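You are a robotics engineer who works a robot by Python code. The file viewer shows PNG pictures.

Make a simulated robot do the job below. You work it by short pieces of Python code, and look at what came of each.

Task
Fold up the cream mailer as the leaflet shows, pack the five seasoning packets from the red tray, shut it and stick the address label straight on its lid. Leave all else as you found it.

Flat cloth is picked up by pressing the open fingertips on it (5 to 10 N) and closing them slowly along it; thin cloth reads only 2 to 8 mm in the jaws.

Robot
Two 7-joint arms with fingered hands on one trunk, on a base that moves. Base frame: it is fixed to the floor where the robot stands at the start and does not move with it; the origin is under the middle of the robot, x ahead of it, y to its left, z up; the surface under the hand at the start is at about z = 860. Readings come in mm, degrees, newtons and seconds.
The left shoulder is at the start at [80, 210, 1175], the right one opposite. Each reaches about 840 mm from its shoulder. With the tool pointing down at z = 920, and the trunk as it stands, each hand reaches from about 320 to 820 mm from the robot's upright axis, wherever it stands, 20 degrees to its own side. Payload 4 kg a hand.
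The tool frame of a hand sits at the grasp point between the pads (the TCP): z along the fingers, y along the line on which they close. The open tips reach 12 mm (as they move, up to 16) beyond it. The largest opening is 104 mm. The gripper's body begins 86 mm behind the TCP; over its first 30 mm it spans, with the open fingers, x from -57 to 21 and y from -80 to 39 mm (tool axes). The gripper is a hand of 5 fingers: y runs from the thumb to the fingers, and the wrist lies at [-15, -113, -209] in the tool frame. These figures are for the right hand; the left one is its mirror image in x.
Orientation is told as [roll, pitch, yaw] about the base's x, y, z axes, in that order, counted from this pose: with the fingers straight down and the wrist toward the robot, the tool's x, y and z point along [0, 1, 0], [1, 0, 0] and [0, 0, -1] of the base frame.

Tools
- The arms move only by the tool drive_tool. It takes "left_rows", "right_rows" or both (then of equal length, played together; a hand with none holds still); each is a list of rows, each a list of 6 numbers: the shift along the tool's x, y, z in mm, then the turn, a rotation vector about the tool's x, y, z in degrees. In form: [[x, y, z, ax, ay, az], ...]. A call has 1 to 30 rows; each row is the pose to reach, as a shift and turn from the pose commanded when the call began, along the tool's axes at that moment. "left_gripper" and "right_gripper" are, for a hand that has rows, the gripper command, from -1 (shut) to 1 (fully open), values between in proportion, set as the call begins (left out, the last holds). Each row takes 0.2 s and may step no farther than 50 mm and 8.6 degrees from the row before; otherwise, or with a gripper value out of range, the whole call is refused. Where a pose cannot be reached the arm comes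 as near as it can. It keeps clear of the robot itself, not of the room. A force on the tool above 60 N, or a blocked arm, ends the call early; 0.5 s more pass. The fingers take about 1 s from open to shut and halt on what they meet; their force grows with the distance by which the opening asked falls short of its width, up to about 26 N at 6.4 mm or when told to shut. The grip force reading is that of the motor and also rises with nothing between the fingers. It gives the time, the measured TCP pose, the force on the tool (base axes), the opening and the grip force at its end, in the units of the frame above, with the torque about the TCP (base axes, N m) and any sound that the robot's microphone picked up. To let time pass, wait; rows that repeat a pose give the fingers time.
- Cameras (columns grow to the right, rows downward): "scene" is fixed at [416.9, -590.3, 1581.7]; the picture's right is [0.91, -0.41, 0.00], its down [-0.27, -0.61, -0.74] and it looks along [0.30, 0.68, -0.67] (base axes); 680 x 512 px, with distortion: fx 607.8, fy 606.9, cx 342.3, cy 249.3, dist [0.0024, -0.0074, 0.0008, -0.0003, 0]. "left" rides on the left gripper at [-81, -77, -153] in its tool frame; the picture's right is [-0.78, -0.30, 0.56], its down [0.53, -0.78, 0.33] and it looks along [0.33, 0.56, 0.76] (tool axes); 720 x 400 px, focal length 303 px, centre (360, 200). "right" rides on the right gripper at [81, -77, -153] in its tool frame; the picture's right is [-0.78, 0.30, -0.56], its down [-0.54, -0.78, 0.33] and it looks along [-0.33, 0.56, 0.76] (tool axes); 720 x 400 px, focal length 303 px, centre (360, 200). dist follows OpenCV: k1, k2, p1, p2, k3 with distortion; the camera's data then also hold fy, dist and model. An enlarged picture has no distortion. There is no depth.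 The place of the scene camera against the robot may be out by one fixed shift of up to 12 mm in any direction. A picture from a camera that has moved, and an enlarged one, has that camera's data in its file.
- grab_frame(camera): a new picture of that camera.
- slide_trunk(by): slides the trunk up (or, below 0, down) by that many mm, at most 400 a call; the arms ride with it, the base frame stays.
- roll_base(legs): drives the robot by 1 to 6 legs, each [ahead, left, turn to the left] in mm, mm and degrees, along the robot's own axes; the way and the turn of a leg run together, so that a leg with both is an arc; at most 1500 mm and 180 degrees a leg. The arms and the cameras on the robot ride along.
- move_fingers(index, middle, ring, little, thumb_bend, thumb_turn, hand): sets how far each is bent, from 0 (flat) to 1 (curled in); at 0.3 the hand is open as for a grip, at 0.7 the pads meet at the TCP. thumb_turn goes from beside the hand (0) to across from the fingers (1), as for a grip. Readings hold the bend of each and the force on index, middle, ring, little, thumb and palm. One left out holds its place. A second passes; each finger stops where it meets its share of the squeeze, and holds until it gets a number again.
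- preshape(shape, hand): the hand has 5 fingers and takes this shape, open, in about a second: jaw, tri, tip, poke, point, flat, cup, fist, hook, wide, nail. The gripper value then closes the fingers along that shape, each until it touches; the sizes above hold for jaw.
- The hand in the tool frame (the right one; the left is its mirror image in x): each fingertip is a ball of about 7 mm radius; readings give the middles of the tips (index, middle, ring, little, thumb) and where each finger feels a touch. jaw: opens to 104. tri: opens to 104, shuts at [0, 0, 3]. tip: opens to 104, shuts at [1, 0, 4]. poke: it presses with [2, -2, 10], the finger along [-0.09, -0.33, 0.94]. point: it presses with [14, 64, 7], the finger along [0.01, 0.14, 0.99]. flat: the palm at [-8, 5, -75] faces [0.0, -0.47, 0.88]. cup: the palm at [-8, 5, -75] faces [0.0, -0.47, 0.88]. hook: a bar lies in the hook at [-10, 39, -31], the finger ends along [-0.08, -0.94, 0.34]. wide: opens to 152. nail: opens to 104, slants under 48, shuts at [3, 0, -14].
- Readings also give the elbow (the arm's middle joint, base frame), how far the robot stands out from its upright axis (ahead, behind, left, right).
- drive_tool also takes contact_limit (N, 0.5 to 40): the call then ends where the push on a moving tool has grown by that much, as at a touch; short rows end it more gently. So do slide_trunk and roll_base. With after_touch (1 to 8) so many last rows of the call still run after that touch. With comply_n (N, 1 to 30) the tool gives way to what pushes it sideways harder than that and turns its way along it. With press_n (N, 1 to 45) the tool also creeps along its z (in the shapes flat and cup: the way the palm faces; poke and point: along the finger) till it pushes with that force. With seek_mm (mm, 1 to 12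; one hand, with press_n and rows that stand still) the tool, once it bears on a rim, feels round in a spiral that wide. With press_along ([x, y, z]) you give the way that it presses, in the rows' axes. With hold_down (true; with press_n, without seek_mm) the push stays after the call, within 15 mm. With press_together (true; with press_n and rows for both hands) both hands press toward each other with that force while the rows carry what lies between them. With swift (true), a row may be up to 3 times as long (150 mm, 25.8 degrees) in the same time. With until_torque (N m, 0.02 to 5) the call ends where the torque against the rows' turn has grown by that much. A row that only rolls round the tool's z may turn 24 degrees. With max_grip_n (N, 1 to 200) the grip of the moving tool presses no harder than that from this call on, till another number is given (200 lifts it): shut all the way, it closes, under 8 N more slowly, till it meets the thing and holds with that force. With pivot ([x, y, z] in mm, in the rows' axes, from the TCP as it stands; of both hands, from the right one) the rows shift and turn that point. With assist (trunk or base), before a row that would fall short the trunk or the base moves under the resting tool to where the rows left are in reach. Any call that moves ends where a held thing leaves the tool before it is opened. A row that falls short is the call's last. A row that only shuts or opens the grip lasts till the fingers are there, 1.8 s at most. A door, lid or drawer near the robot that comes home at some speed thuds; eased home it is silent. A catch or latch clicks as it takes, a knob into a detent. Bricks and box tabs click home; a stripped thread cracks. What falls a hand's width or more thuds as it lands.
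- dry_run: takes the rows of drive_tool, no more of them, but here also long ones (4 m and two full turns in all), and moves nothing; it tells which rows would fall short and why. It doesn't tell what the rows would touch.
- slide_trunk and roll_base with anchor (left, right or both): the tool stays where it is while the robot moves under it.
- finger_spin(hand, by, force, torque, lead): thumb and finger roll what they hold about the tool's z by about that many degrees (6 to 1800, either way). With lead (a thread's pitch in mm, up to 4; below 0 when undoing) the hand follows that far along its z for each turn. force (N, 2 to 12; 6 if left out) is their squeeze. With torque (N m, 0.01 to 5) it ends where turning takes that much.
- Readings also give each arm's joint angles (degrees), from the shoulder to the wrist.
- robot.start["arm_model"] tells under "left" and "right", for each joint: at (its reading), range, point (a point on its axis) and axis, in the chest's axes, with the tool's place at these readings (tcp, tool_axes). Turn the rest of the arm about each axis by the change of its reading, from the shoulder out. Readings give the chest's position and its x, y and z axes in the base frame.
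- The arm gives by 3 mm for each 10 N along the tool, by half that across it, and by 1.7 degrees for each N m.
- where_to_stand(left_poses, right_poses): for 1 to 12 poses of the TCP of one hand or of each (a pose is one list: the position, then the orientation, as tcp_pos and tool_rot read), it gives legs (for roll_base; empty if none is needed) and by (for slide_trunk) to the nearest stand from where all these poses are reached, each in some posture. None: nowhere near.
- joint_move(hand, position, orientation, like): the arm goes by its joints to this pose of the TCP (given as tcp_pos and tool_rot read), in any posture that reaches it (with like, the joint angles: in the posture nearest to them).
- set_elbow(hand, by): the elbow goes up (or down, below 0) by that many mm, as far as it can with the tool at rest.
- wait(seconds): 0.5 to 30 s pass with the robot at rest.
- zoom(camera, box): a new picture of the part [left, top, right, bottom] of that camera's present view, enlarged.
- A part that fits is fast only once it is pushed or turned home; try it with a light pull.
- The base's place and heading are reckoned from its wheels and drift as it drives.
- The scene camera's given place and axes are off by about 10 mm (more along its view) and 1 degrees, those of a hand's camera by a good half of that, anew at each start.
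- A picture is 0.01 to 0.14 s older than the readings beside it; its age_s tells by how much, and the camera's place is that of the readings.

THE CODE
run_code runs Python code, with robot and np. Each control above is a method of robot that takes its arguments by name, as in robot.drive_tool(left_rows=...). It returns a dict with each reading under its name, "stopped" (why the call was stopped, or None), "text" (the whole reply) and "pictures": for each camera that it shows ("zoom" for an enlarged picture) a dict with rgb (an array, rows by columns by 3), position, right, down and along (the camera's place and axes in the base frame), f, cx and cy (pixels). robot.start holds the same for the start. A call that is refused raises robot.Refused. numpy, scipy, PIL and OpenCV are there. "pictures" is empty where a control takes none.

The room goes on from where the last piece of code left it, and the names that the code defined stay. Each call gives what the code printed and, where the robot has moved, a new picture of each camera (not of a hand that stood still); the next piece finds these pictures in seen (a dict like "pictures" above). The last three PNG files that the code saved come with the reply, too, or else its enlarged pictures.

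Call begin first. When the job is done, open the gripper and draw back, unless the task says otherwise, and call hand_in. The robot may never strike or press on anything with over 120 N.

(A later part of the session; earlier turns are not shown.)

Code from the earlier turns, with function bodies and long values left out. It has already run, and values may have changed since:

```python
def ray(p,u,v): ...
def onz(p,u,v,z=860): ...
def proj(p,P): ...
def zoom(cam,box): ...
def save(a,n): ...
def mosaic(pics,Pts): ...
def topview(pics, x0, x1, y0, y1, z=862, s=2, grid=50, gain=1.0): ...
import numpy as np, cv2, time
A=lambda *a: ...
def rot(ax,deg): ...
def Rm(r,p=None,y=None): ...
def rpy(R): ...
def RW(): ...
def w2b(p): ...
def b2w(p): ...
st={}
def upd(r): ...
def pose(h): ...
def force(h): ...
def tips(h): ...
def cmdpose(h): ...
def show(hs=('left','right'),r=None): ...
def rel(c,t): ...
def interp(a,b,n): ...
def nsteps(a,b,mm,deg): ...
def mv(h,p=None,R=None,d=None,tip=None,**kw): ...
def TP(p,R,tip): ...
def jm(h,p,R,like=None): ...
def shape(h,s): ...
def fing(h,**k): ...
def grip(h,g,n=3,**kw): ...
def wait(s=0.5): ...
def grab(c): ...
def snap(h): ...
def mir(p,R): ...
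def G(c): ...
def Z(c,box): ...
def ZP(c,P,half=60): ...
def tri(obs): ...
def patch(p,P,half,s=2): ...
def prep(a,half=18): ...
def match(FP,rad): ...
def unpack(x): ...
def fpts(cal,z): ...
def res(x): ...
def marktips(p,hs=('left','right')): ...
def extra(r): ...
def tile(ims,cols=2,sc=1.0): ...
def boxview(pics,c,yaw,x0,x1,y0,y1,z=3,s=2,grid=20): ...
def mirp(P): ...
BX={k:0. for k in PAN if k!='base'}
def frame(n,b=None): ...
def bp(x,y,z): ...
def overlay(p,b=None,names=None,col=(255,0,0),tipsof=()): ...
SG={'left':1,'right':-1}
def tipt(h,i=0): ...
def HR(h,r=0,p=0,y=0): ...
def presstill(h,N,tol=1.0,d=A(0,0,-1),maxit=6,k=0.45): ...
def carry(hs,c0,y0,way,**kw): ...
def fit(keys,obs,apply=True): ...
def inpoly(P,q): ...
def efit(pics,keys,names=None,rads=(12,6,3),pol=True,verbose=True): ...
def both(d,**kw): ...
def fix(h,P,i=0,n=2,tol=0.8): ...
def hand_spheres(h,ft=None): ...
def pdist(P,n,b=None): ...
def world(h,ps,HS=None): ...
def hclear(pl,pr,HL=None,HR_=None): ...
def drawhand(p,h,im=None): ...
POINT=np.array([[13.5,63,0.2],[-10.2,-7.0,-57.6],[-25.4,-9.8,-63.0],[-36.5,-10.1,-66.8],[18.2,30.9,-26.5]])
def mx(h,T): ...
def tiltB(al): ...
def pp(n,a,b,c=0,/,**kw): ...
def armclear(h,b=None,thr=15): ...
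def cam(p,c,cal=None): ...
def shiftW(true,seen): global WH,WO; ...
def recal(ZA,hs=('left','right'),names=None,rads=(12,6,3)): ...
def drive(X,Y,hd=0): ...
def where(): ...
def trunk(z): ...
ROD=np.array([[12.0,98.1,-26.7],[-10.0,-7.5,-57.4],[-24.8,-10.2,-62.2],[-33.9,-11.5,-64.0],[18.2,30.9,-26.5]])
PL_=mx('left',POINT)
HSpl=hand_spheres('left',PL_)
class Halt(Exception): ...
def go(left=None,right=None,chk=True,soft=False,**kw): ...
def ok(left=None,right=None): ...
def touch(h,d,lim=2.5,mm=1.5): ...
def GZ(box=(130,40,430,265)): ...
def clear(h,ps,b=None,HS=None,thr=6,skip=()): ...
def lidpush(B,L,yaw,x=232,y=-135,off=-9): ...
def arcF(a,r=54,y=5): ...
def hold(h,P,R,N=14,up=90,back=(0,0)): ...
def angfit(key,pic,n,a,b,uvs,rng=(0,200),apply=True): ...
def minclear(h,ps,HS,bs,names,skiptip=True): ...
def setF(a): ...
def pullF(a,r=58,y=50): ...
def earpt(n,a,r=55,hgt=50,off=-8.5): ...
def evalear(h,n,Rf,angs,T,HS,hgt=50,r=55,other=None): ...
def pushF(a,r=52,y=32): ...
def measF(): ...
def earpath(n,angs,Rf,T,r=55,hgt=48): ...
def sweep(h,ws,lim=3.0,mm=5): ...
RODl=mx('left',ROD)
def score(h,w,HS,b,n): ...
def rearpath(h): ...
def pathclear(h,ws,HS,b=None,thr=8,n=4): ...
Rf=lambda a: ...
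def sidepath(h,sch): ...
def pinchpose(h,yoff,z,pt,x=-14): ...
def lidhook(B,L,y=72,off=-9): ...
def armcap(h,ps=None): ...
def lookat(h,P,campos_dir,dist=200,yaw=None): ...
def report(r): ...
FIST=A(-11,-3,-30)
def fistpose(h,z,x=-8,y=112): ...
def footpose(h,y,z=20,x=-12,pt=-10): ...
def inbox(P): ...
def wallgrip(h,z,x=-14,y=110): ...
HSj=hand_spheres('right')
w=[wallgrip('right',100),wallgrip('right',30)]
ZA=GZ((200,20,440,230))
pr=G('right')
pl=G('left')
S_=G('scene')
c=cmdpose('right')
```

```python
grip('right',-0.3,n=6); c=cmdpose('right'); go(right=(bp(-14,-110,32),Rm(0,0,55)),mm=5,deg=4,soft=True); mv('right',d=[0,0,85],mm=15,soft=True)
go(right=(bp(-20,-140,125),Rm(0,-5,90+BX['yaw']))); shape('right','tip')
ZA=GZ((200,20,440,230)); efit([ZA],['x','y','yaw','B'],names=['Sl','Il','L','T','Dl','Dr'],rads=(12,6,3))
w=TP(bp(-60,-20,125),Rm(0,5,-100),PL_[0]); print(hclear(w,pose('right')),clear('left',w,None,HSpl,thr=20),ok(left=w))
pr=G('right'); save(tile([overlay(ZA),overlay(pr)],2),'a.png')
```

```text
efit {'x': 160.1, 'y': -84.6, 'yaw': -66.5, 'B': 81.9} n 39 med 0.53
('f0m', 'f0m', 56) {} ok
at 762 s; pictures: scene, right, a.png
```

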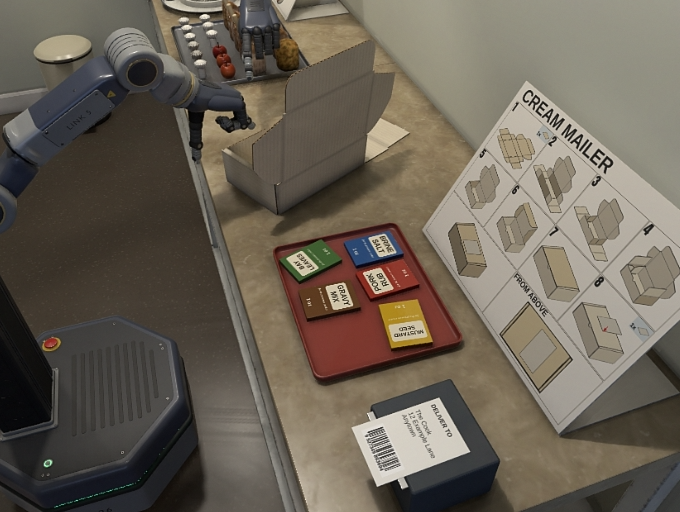

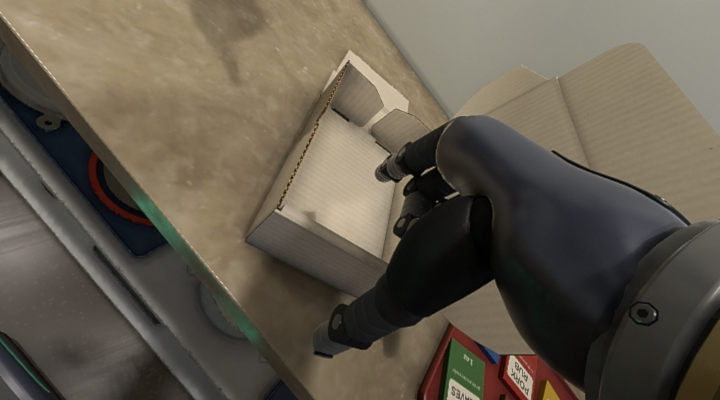

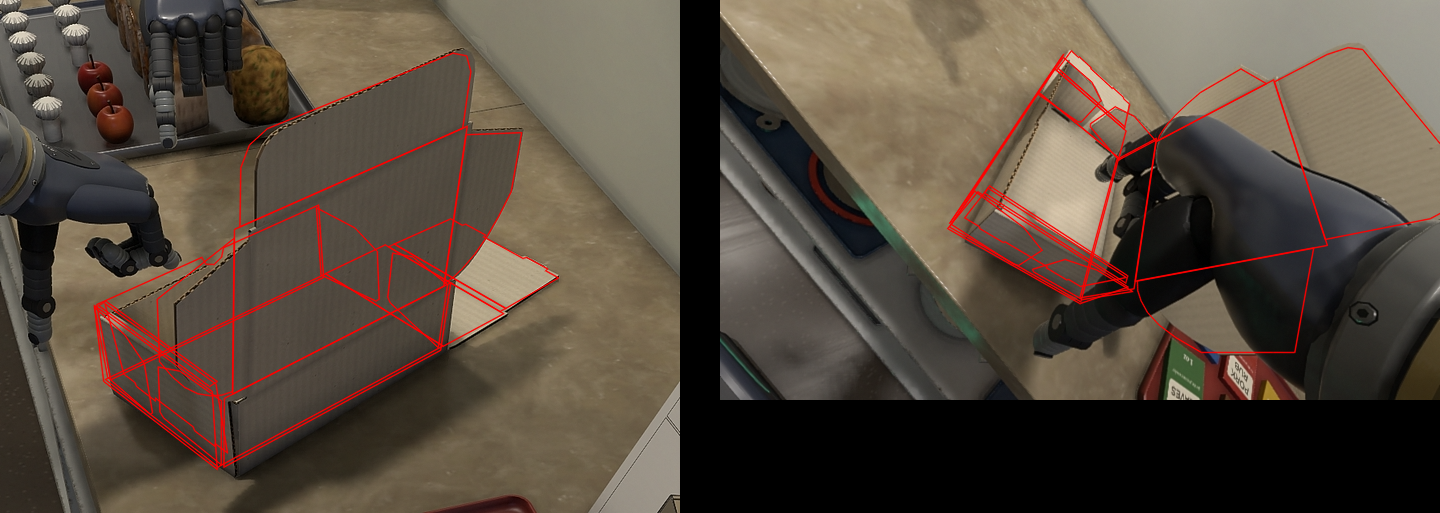

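```python
import inspect
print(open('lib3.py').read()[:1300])
import types
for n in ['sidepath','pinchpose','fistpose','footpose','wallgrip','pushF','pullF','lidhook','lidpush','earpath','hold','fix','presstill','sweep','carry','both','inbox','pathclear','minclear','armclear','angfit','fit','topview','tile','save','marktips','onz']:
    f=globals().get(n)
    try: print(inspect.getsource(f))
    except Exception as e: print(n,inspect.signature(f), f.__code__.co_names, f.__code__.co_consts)
print(POINT,PL_,ROD,RODl,FIST)
ZA=GZ((200,20,440,230)); pl=G('left'); pr=G('right')
save(ZA['rgb'],'a.png'); save(np.vstack([pl['rgb'],pr['rgb']]),'b.png')
```

```text
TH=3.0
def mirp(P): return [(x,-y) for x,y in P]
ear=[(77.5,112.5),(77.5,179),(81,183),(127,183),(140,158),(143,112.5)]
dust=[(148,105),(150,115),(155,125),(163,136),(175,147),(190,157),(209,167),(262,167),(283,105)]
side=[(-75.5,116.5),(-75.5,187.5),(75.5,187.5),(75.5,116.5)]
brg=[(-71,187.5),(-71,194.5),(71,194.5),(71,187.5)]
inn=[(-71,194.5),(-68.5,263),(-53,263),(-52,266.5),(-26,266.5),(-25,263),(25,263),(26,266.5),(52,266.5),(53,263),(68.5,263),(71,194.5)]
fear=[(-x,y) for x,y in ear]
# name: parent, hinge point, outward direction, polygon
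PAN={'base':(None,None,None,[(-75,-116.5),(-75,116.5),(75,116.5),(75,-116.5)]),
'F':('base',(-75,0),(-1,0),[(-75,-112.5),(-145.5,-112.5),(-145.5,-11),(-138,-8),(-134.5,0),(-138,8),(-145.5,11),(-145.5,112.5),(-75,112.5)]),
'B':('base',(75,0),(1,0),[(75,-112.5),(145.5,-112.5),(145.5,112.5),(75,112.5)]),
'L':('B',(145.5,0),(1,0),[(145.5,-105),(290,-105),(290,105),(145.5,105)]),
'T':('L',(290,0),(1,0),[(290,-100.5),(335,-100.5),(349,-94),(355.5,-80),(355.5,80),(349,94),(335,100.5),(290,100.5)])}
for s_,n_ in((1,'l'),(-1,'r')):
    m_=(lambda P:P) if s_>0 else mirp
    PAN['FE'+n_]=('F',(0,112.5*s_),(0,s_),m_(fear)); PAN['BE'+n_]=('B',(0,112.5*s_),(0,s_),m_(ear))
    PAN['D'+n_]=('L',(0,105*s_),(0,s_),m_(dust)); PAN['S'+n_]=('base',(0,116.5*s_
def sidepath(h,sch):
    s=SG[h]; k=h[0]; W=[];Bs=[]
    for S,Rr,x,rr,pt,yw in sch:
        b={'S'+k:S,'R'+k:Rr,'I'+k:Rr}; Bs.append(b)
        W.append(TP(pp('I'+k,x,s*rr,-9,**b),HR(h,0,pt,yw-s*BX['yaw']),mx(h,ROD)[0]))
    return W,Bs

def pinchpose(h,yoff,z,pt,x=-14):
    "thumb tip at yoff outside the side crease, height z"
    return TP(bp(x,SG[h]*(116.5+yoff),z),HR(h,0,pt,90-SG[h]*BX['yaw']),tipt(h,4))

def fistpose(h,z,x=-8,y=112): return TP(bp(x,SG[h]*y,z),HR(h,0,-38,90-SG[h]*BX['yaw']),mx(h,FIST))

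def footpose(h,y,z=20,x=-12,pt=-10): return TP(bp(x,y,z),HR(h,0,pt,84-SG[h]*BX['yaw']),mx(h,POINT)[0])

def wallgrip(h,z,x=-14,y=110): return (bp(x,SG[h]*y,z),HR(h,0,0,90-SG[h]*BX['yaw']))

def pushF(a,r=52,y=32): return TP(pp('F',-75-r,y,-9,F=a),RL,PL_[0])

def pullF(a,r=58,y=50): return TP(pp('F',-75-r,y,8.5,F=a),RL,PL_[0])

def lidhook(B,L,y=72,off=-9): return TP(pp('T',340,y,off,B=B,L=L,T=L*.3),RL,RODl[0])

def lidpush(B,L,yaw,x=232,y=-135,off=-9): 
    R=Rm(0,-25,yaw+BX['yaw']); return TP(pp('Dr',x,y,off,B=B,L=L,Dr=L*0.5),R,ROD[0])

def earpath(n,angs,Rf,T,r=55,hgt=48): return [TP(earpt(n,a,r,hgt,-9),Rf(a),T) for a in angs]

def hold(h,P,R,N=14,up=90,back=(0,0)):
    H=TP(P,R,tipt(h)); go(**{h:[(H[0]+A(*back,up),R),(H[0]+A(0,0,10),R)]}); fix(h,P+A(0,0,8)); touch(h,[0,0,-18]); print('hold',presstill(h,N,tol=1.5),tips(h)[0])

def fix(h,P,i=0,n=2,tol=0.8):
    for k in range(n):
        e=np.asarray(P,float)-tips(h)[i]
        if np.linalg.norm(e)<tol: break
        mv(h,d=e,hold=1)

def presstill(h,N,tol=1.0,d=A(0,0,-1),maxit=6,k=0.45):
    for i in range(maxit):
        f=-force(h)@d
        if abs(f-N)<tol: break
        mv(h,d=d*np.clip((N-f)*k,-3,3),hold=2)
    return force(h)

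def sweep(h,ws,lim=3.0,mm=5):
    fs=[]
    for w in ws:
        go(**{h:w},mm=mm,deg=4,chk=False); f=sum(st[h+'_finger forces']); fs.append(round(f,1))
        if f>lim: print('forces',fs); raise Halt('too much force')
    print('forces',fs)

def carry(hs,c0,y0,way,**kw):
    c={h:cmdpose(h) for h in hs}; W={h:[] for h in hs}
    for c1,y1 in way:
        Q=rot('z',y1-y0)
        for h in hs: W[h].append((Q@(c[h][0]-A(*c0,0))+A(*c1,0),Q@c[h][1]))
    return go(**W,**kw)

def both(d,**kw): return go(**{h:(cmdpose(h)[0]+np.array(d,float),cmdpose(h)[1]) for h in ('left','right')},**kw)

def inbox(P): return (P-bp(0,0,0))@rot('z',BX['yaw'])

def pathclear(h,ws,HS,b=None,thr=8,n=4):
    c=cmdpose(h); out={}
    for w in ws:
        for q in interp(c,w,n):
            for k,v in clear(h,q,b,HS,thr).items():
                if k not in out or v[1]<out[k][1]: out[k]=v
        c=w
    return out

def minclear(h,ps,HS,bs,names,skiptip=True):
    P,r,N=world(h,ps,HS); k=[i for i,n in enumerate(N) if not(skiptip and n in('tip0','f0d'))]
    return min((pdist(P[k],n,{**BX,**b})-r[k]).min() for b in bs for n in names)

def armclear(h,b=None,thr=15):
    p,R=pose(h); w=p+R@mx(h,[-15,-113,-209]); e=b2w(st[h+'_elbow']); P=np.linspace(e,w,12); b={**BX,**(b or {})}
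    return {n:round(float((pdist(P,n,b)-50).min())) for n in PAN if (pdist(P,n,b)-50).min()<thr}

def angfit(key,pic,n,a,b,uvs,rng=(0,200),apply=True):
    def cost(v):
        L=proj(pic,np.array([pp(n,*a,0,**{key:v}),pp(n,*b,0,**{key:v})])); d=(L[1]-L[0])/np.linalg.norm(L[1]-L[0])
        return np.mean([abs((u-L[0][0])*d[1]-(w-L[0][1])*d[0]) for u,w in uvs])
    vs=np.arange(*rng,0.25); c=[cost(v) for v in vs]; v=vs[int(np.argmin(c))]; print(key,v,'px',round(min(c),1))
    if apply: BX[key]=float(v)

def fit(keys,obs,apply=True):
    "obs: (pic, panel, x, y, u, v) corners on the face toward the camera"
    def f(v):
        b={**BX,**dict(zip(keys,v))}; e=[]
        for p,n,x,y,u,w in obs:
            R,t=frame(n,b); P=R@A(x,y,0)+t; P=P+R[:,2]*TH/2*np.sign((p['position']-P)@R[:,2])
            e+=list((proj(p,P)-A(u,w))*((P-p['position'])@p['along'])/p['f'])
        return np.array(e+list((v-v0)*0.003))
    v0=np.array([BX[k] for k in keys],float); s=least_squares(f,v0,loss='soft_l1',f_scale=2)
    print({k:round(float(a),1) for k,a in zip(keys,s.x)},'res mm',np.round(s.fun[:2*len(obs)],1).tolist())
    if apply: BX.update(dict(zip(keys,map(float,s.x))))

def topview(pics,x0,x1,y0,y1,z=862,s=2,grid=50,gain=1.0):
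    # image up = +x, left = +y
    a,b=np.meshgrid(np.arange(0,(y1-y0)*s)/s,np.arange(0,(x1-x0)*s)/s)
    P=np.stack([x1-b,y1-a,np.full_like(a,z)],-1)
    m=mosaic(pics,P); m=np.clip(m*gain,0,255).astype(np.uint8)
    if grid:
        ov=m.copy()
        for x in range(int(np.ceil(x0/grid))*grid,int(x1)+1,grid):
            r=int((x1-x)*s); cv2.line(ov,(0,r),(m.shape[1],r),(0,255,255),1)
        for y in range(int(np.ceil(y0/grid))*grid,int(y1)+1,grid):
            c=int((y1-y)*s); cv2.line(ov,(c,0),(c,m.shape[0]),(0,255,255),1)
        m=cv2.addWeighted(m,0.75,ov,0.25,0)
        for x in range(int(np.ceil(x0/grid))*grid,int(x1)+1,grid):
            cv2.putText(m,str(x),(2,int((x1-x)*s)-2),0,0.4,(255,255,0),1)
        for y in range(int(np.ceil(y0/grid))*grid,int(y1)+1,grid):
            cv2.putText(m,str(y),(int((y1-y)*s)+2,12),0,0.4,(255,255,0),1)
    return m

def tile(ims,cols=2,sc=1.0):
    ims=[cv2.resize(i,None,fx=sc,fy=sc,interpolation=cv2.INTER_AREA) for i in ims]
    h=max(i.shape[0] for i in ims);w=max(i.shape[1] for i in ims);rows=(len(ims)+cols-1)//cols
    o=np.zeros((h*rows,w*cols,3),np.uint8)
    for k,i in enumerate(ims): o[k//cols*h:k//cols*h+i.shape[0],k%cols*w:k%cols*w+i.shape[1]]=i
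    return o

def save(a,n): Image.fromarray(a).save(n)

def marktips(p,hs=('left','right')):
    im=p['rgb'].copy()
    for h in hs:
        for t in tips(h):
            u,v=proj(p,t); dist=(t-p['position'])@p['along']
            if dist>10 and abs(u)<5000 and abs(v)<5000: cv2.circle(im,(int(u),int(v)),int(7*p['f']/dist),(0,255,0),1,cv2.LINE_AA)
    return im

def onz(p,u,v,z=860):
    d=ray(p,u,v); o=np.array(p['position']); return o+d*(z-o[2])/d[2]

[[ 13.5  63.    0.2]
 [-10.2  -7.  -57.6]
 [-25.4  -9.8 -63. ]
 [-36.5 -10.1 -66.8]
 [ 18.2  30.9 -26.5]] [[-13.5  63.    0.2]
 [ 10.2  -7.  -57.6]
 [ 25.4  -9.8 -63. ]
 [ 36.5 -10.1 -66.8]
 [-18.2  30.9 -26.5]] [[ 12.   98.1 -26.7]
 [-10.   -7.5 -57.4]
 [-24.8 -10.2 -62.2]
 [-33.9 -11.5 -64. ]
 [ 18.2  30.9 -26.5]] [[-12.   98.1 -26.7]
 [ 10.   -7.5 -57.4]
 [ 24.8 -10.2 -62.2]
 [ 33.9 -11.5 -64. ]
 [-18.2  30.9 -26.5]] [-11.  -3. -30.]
at 764 s; pictures: a.png, b.png
```

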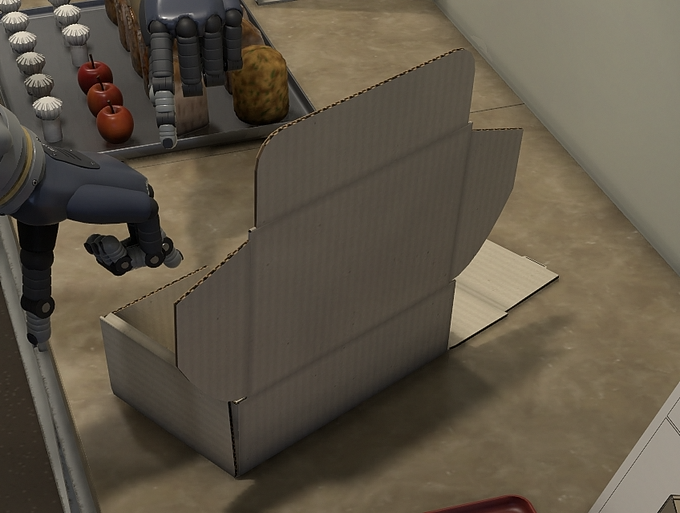

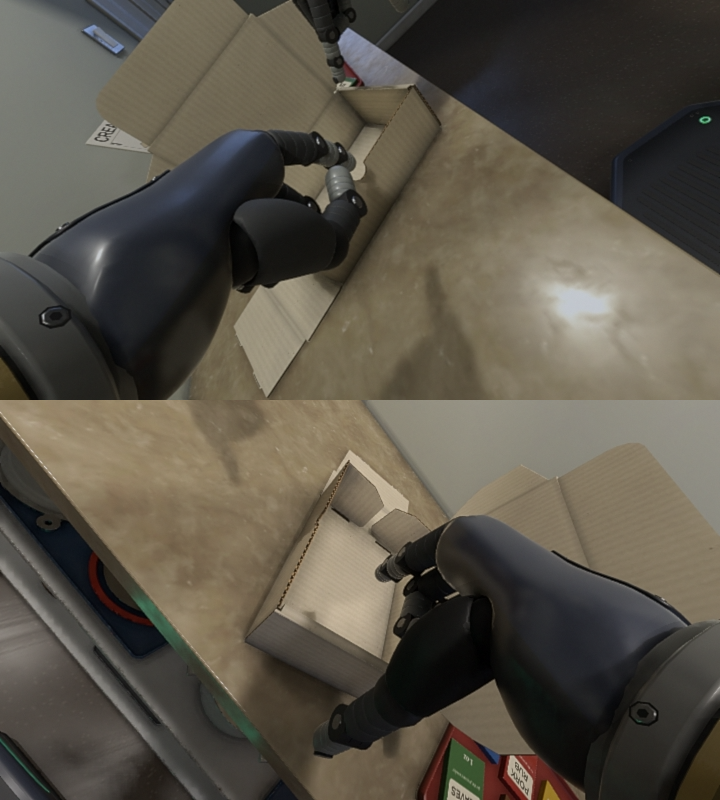

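```python
obs=[(pr,'Sr',-75.5,-116.5,246,240),(pr,'Sr',-75.5,-187.5,275,209),(pr,'F',-145.5,112.5,349,61),
(ZA,'base',75,-116.5,238,477),(ZA,'base',75,116.5,449,349),(ZA,'Il',68.5,263,557,277),(ZA,'Sr',-75.5,-116.5,112,393),(ZA,'Sr',-75.5,-187.5,101,316),
(pl,'Sr',-75.5,-116.5,440,125),(pl,'Il',-68.5,263,267,396)]
fit(['x','y','yaw','F','Sr'],obs)
zl=Z('left',[310,70,450,190])
save(tile([overlay(ZA),zl['rgb']],2),'a.png'); save(np.vstack([overlay(pl),overlay(pr)]),'b.png')
```

```text
{'x': 163.8, 'y': -96.7, 'yaw': -63.6, 'F': 90.5, 'Sr': 92.6} res mm [-2.3, 3.2, 1.3, 1.0, -0.6, 0.7, -1.8, -0.4, 0.8, -1.0, 1.5, -0.7, -0.7, 0.7, 0.9, 1.0, 1.2, 2.2, -1.5, 1.2]
at 766 s; pictures: a.png, b.png
```

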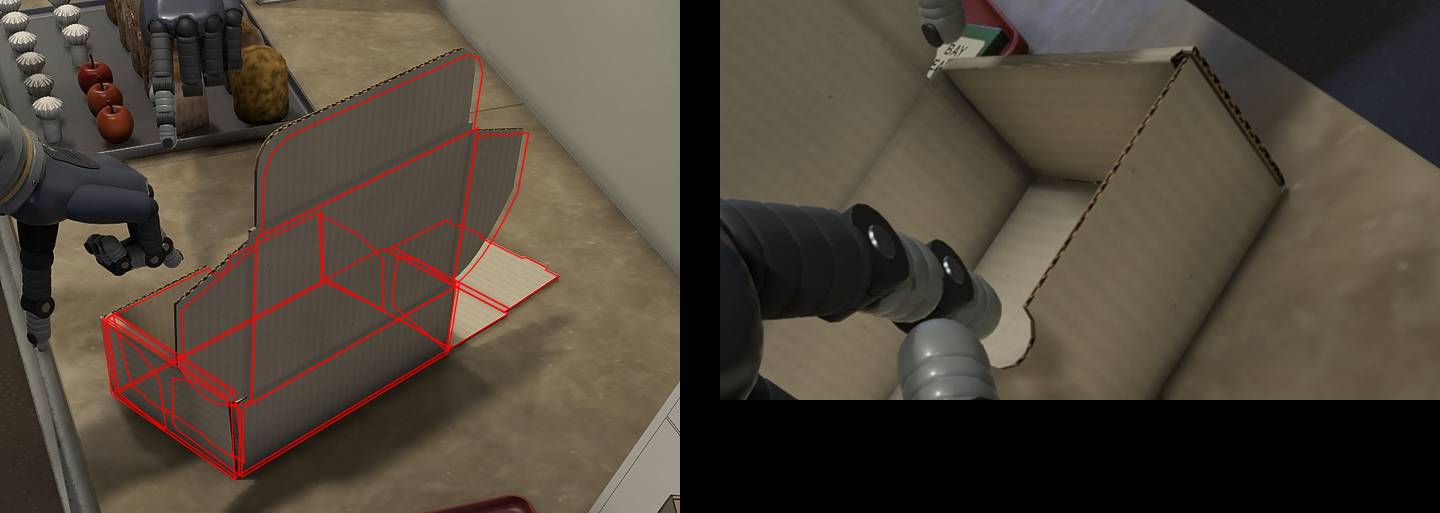

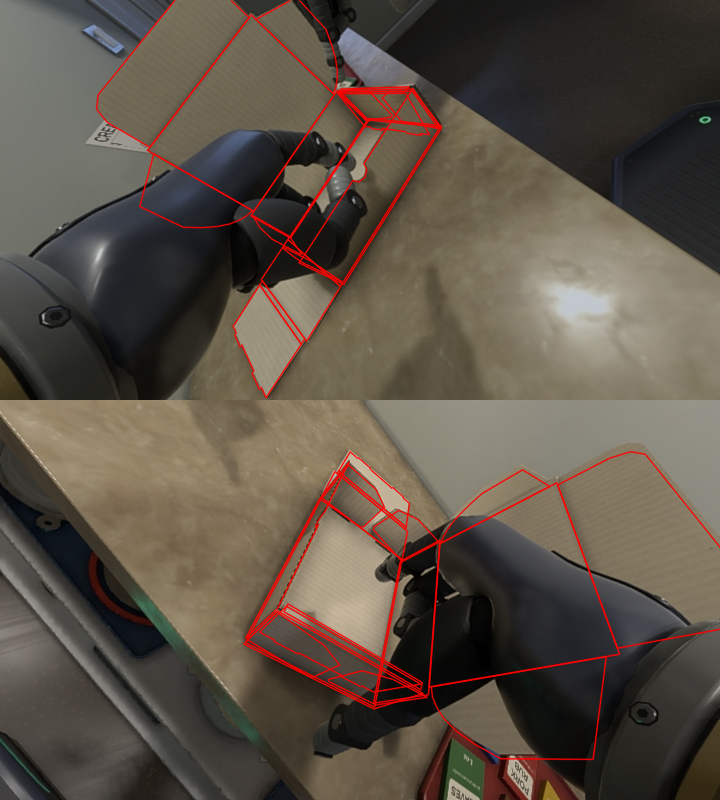

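```python
BX['B']=84
V=TP(bp(-45,20,130),Rm(0,5,-100),PL_[0])
print(ok(left=V),clear('left',V,thr=30),hclear(V,pose('right')), inbox(V[0]+V[1]@A(-81,-77,-153)))
V=TP(bp(-25,20,130),Rm(0,5,-110),PL_[0])
print(ok(left=V),clear('left',V,thr=30),hclear(V,pose('right')), inbox(V[0]+V[1]@A(-81,-77,-153)))
V=TP(bp(-25,20,130),Rm(10,5,-100),PL_[0])
print(ok(left=V),clear('left',V,thr=30),hclear(V,pose('right')), inbox(V[0]+V[1]@A(-81,-77,-153)))
print(inbox(pl['position']),inbox(tips('left')[0]))
```

```text
ok {} ('f0m', 'f0m', 80) [-186.6   40.5  294.8]
left hand would fall short: row 5 (row 5: joint 4 at its end (1 is at the shoulder); short by 15.0 mm and 2.0 degrees; the last pose is in reach with the trunk moved by -100.0 mm; with assist the robot looks for a place from which {} ('f0m', 'f0m', 79) [-160.9   64.7  294.8]
ok {} ('f0m', 'f0m', 76) [-182.7   20.6  280.8]
[-331.3   64.2  260.4] [-151.4   20.9  141.2]
at 769 s; pictures: scene
```

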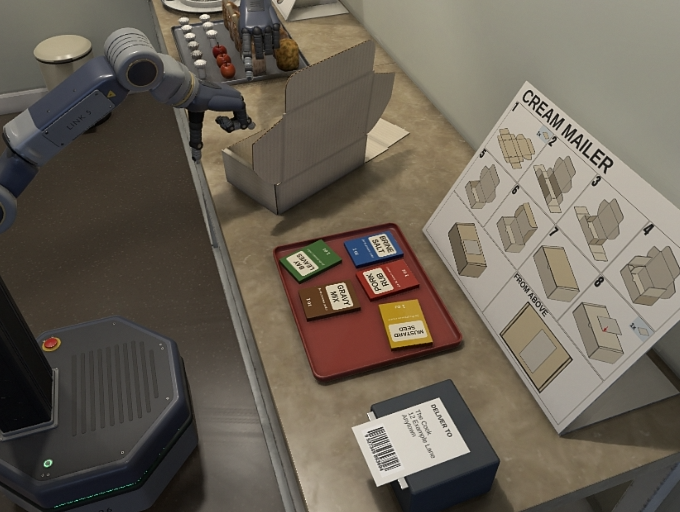

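```python
V=TP(bp(-35,0,125),Rm(10,5,-100),PL_[0])
print(ok(left=V),clear('left',V,thr=30),hclear(V,pose('right')))
go(left=V)
pl=G('left'); zl=ZP('left',bp(0,-108,10),65)
save(zl['rgb'],'a.png'); save(overlay(pl),'b.png')
```

```text
ok {} ('f0m', 'f0m', 56)
at 773 s; pictures: scene, left, a.png, b.png
```

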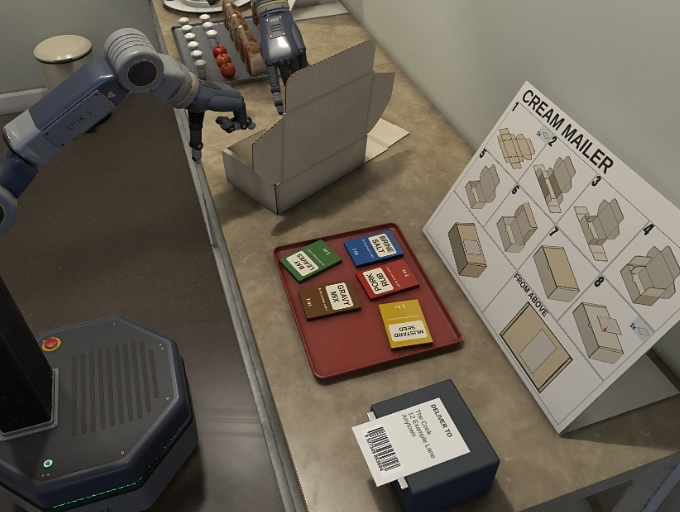

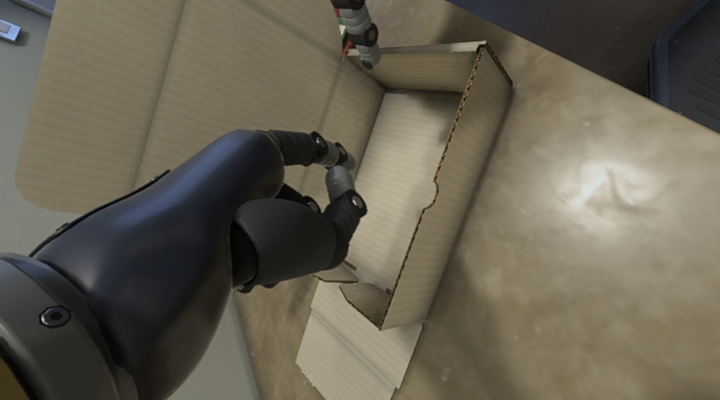

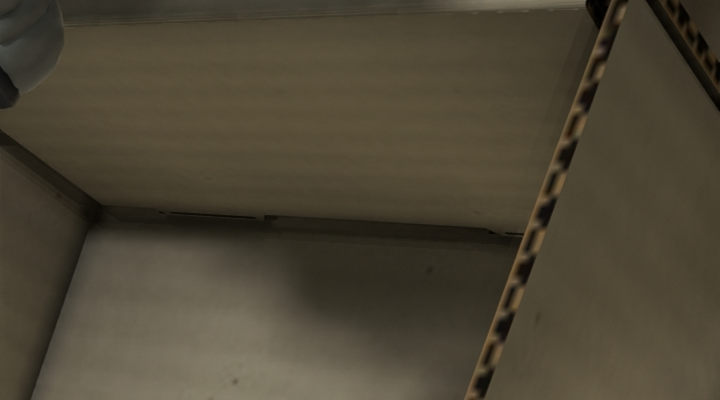

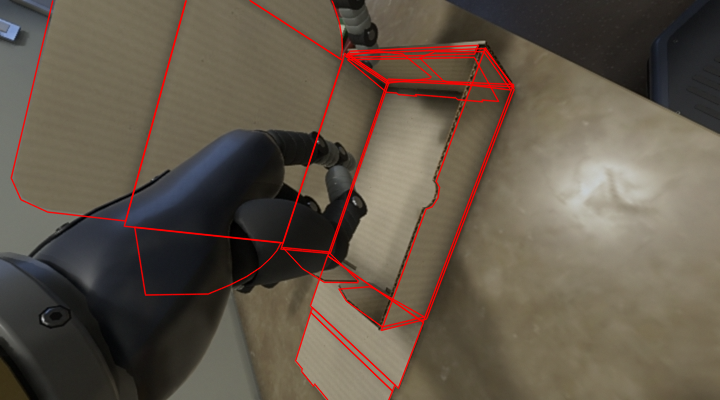

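```python
z2=ZP('left',bp(30,-109,3),30)
def enh(im,lo=2,hi=98):
    a,b=np.percentile(im,[lo,hi]); return np.clip((im.astype(float)-a)/(b-a),0,1).__pow__(0.8).__mul__(255).astype(np.uint8)
im=cv2.resize(enh(z2['rgb']),None,fx=2,fy=2,interpolation=cv2.INTER_CUBIC)
save(im,'a.png')
im2=cv2.resize(enh(zl['rgb'][150:300,50:600]),None,fx=2.5,fy=2.5,interpolation=cv2.INTER_CUBIC); save(im2,'b.png')
for uv in [(165,212),(265,218),(100,206),(488,230)]: print(uv,inbox(onz(zl,*uv,3)))
```

```text
(165, 212) [  52.3 -106.2    3. ]
(265, 218) [  26.2 -106.3    3. ]
(100, 206) [  71.1 -106.5    3. ]
(488, 230) [ -23.6 -106.9    3. ]
at 775 s; pictures: a.png, b.png
```

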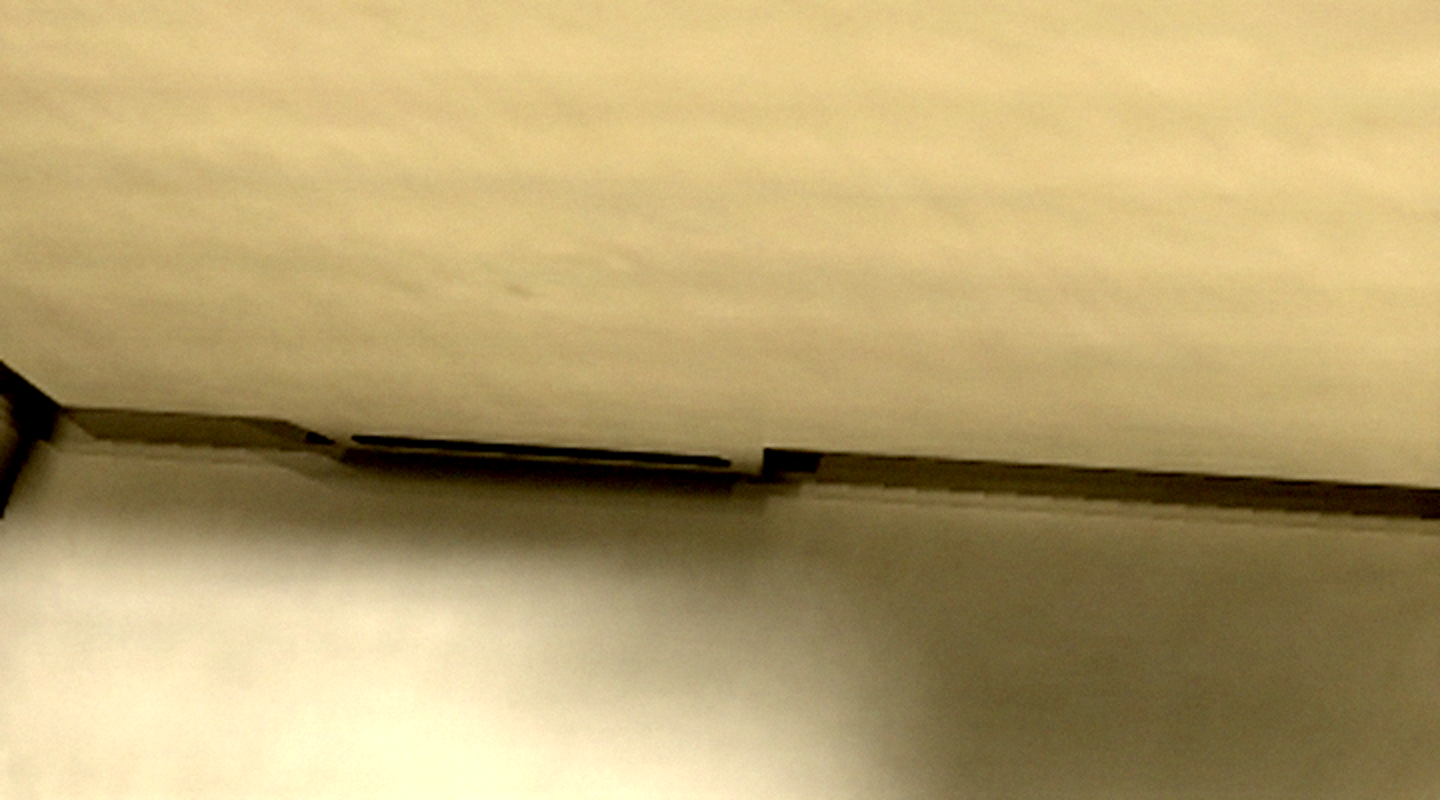

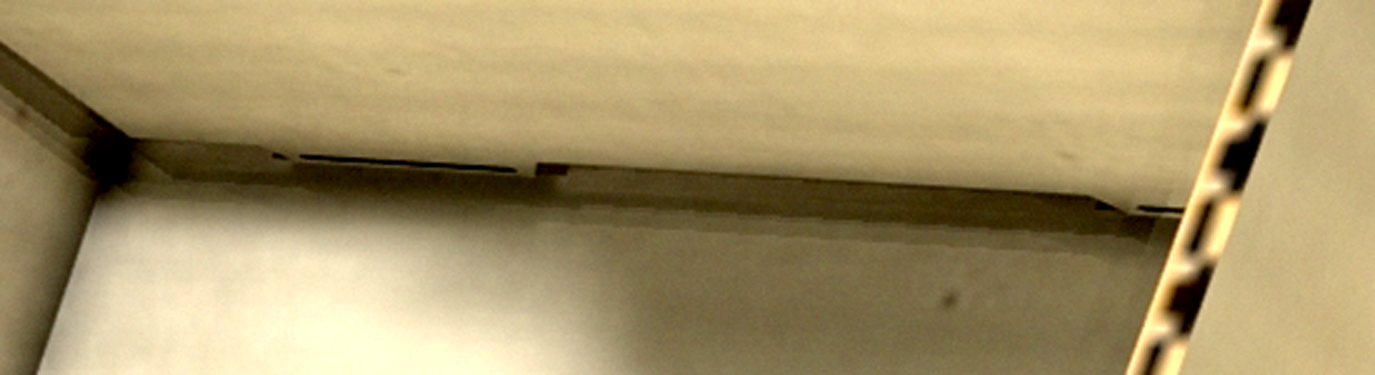

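```python
fing('right',middle=0.25,ring=0.25,little=0.25); wait(2)
print(np.array(st['right_fingertips']),st['right_bend'],st['right_shape'])
print(inbox(tips('right')))
```

```text
[[  1.1  58.1   2.9]
 [-11.   54.6   0.6]
 [-27.1  45.7  -3.9]
 [-39.6  31.1 -17.8]
 [  0.2 -60.7   2. ]] [0.3, 0.34, 0.42, 0.56, 0.34, 0.97] fingers
[[ -27.1  -78.9  128.8]
 [ -15.2  -83.   130.8]
 [   0.6  -92.8  134.4]
 [  12.6 -109.1  146.9]
 [ -30.1 -197.2  118.3]]
at 781 s; pictures: scene, right
```

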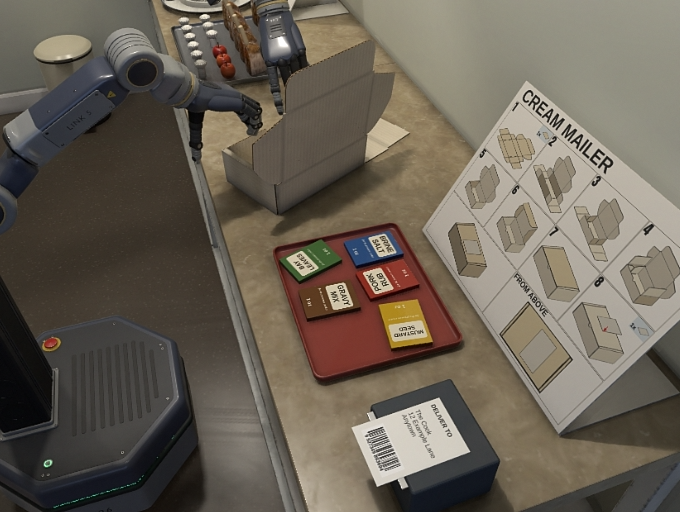

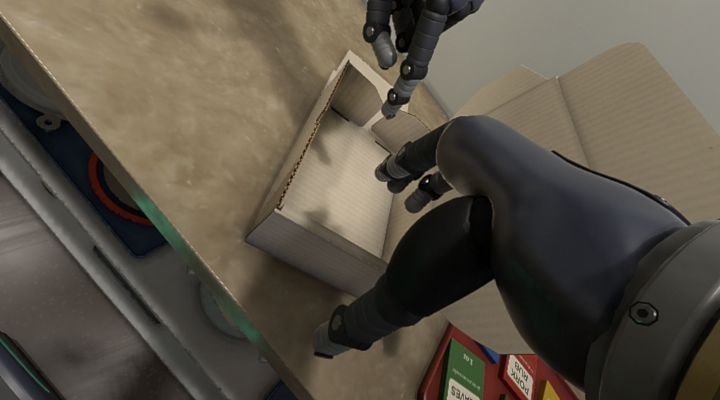

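```python
wait(2); print(np.array(st['right_fingertips']),st['right_bend'])
fing('right',index=0.6,thumb_bend=0.6); wait(2.5); print(np.array(st['right_fingertips']),st['right_bend'])
HS2=hand_spheres('right')
for z in (18,22,26):
  for pt in (0,-8,8):
    P=(bp(-14,-112,z),HR('right',0,pt,90+BX['yaw'])); print(z,pt,clear('right',P,{'Rr':85,'Ir':93},HS2,thr=10),ok(right=P))
```

```text
[[ -0.1  58.2   3.5]
 [-11.1  68.    2.9]
 [-28.2  66.9  -2.6]
 [-42.4  55.9 -19.1]
 [  1.6 -59.8   0.1]] [0.31, 0.25, 0.25, 0.33, 0.34, 0.97]
[[  6.1  20.1   3.6]
 [-11.1  68.    2.9]
 [-28.2  66.9  -2.6]
 [-44.6  61.3 -22.3]
 [  5.8 -21.7   2.9]] [0.6, 0.25, 0.25, 0.25, 0.48, 0.97]
18 0 {'base': ('tip0', 4), 'FEr': ('tip4', 8), 'BEr': ('palm', 10), 'Sr': ('palm', 7), 'Rr': ('palm', 2), 'Ir': ('palm', 3), 'table': ('tip0', 7)} ok
18 -8 {'base': ('tip0', 7), 'FEr': ('tip4', 8), 'BEr': ('palm', 9), 'Sr': ('palm', 3), 'Rr': ('palm', 1), 'Ir': ('f0p', 2), 'table': ('tip4', 5)} ok
18 8 {'base': ('tip1', -4), 'FEr': ('tip4', 8), 'Sr': ('tip4', 9), 'Rr': ('palm', 6), 'Ir': ('tip0', 6), 'table': ('tip1', -1)} ok
22 0 {'base': ('tip0', 8), 'FEr': ('tip4', 8), 'Sr': ('tip4', 9), 'Rr': ('palm', 6), 'Ir': ('palm', 6)} ok
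22 -8 {'FEr': ('tip4', 8), 'Sr': ('palm', 7), 'Rr': ('f0p', 5), 'Ir': ('f0p', 5), 'table': ('tip4', 9)} ok
22 8 {'base': ('tip1', 0), 'FEr': ('tip4', 9), 'Sr': ('tip4', 9), 'Rr': ('palm', 9), 'Ir': ('tip0', 6), 'table': ('tip1', 3)} ok
26 0 {'FEr': ('tip4', 8), 'Sr': ('tip4', 9), 'Rr': ('palm', 9), 'Ir': ('tip0', 6)} ok
26 -8 {'FEr': ('tip4', 8), 'Sr': ('tip4', 8), 'Rr': ('f0p', 8), 'Ir': ('tip0', 7)} ok
26 8 {'base': ('tip1', 4), 'FEr': ('tip4', 9), 'Sr': ('tip4', 10), 'Ir': ('tip0', 6), 'table': ('tip1', 7)} ok
at 786 s; pictures: scene, right
```

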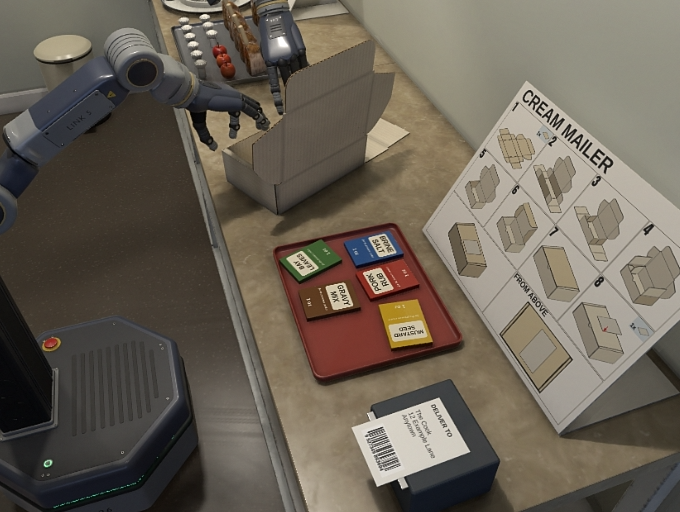

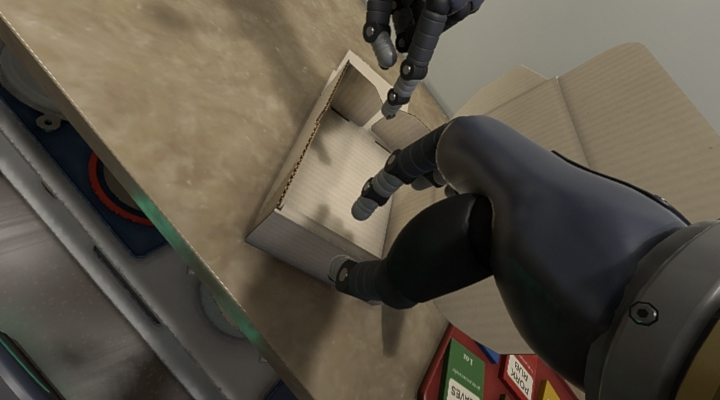

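```python
Rg=HR('right',0,-2,90+BX['yaw'])
P1=(bp(-2,-112,110),Rg); P2=(bp(-2,-112,23),Rg)
print(clear('right',P2,{'Rr':85,'Ir':93},HS2,thr=12),hclear(pose('left'),P1),hclear(pose('left'),P2))
go(right=P1); go(right=(bp(-2,-112,45),Rg),mm=10,contact_limit=3); go(right=P2,mm=4,contact_limit=3)
show('right'); print(inbox(tips('right')))
zl=ZP('left',bp(0,-108,20),75); save(zl['rgb'],'a.png')
```

```text
{'base': ('tip0', 10), 'FEr': ('tip4', 7), 'Sr': ('tip4', 9), 'Rr': ('palm', 6), 'Ir': ('tip0', 7), 'table': ('tip4', 12)} ('f0m', 'f1m', 41) ('tip0', 'f1p', 73)
right p [  63.7 -146.4   22.2] rpy [-0.2 -1.9 26.5] F [ 0.4 -0.4  0.6] w 27.3 ff [0.0, 0.1, 0.0, 0.0, 0.0, 0.0] q [38, 6, -43, 93, 19, -62, -24]
[[  -6.   -91.5   19.2]
 [  11.   -43.6   21.6]
 [  28.1  -44.9   27.1]
 [  44.5  -51.1   46.7]
 [  -5.6 -133.3   18.6]]
at 792 s; pictures: scene, right, a.png
```

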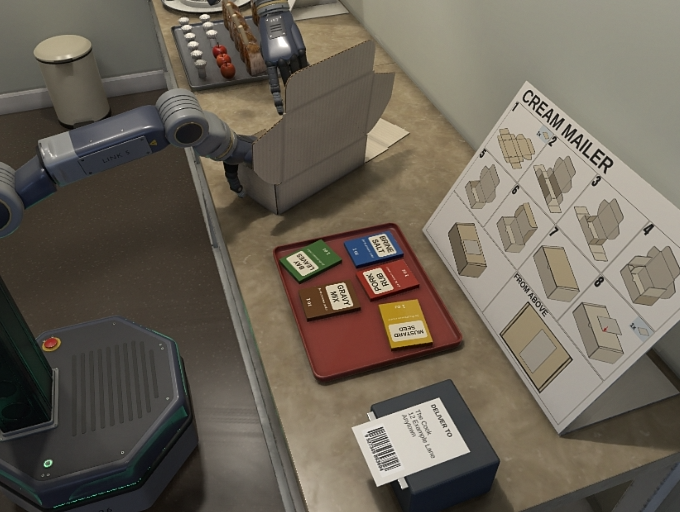

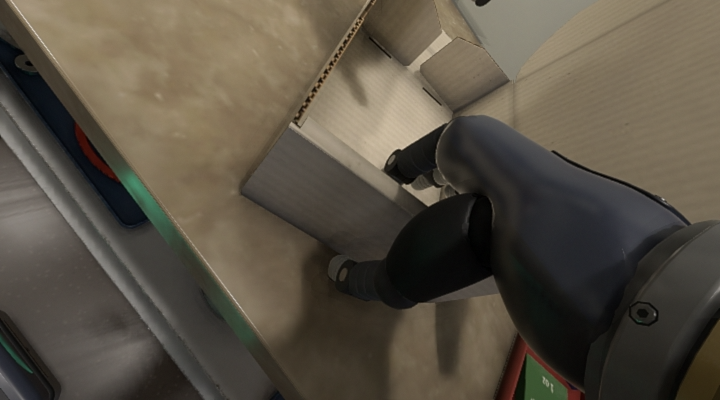

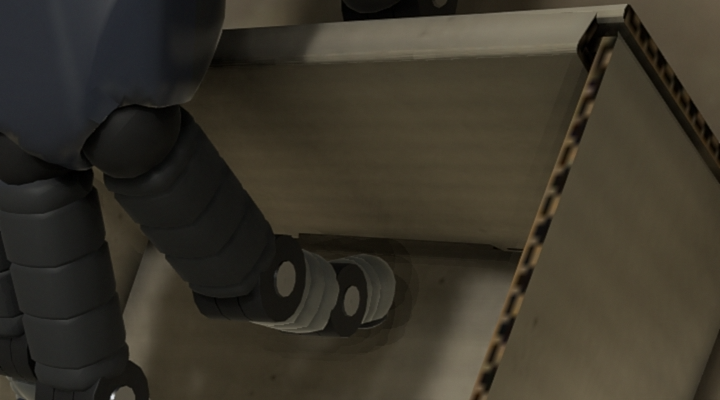

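```python
r=fing('right',index=0.8,thumb_bend=0.8); r2=wait(2); 
print([k for k in r if k not in st or 'sound' in k]); print(r['text'][-600:])
show('right'); print(inbox(tips('right')),st['right_bend'])
zl=ZP('left',bp(-20,-108,20),60); save(zl['rgb'],'a.png')
```

```text
['pictures']
 0.8, 1.0]
right_finger forces: [16.1, 0.1, 0.1, 0.0, 16.2, 0.1]
right_fingertips: [[5.4, 15.9, 4.2], [-11.1, 68.0, 2.9], [-28.2, 66.9, -2.6], [-44.6, 61.3, -22.3], [3.5, -2.5, 1.8]]
right_touch: [[6.5, 12.2, 4.4], -, -, -, [3.8, 3.4, 2.0]]
right_joint angles: [38.2, 6.2, -43.3, 93.4, 19.4, -61.5, -24.4]
right_elbow: [225.3, 265.1, 1026.1]
trunk travel left (down, up): [-703.0, 137.0]
robot x, y, heading: [160.0, 504.2, -6.0]
stands out: [635.0, 270.0, 366.0, 301.0]
chest position: [165.2, 502.5, 1327.7]
chest axes: [[0.9947, -0.1025, -0.0027], [0.1025, 0.9947, 0.0002], [0.0027, -0.0004, 1.0]]
right p [  64.1 -146.3   22.7] rpy [-0.1 -2.2 26.1] F [ 0.5  0.3 -0.1] w 3.4 ff [14.8, 0.0, 0.1, 0.0, 14.9, 0.0] q [38, 6, -43, 93, 19, -61, -24]
[[  -7.2  -94.8   19.4]
 [  11.6  -43.3   22.4]
 [  28.6  -44.7   27.9]
 [  45.   -51.1   47.4]
 [  -2.5 -113.3   20.5]] [0.63, 0.25, 0.25, 0.25, 0.8, 1.0]
at 795 s; pictures: scene, right, a.png
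```

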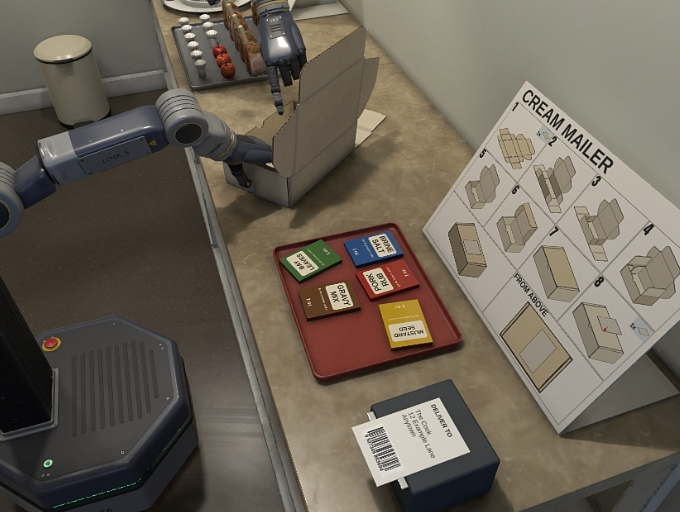

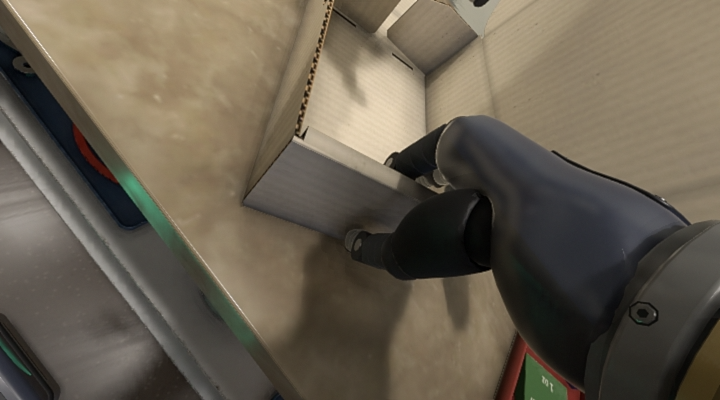

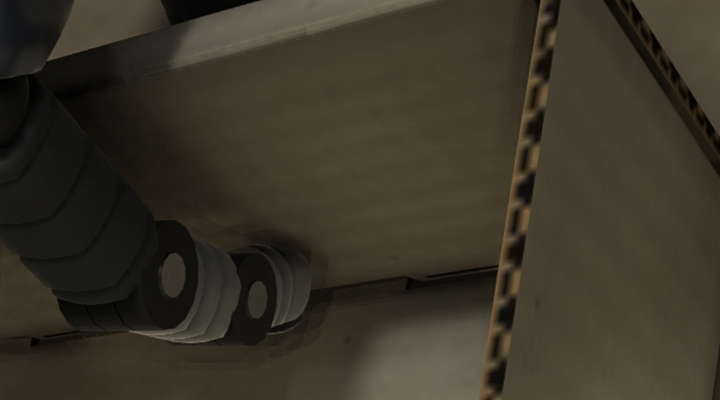

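```python
pl=G('left'); pr=G('right'); ZA=GZ((200,20,440,230))
BX.update(yaw=-52); c=tips('right')[[0,4]].mean(0); o=c-rot('z',BX['yaw'])@A(-5,-113,0); BX.update(x=o[0],y=o[1])
efit([ZA,pl],['x','y','yaw'],names=['Sl','Rl','Il','T','Dl','F'],rads=(15,8,4))
save(tile([overlay(ZA),overlay(pl)],2),'a.png')
z1=ZP('left',pp('Il',-39,262),35); z2=ZP('left',bp(-35,-108,3),25)
save(np.vstack([enh(z1['rgb']),enh(z2['rgb'])]),'b.png')
```

```text
efit {'x': 161.3, 'y': -73.6, 'yaw': -50.8} n 106 med 0.51
at 795 s; pictures: a.png, b.png
```

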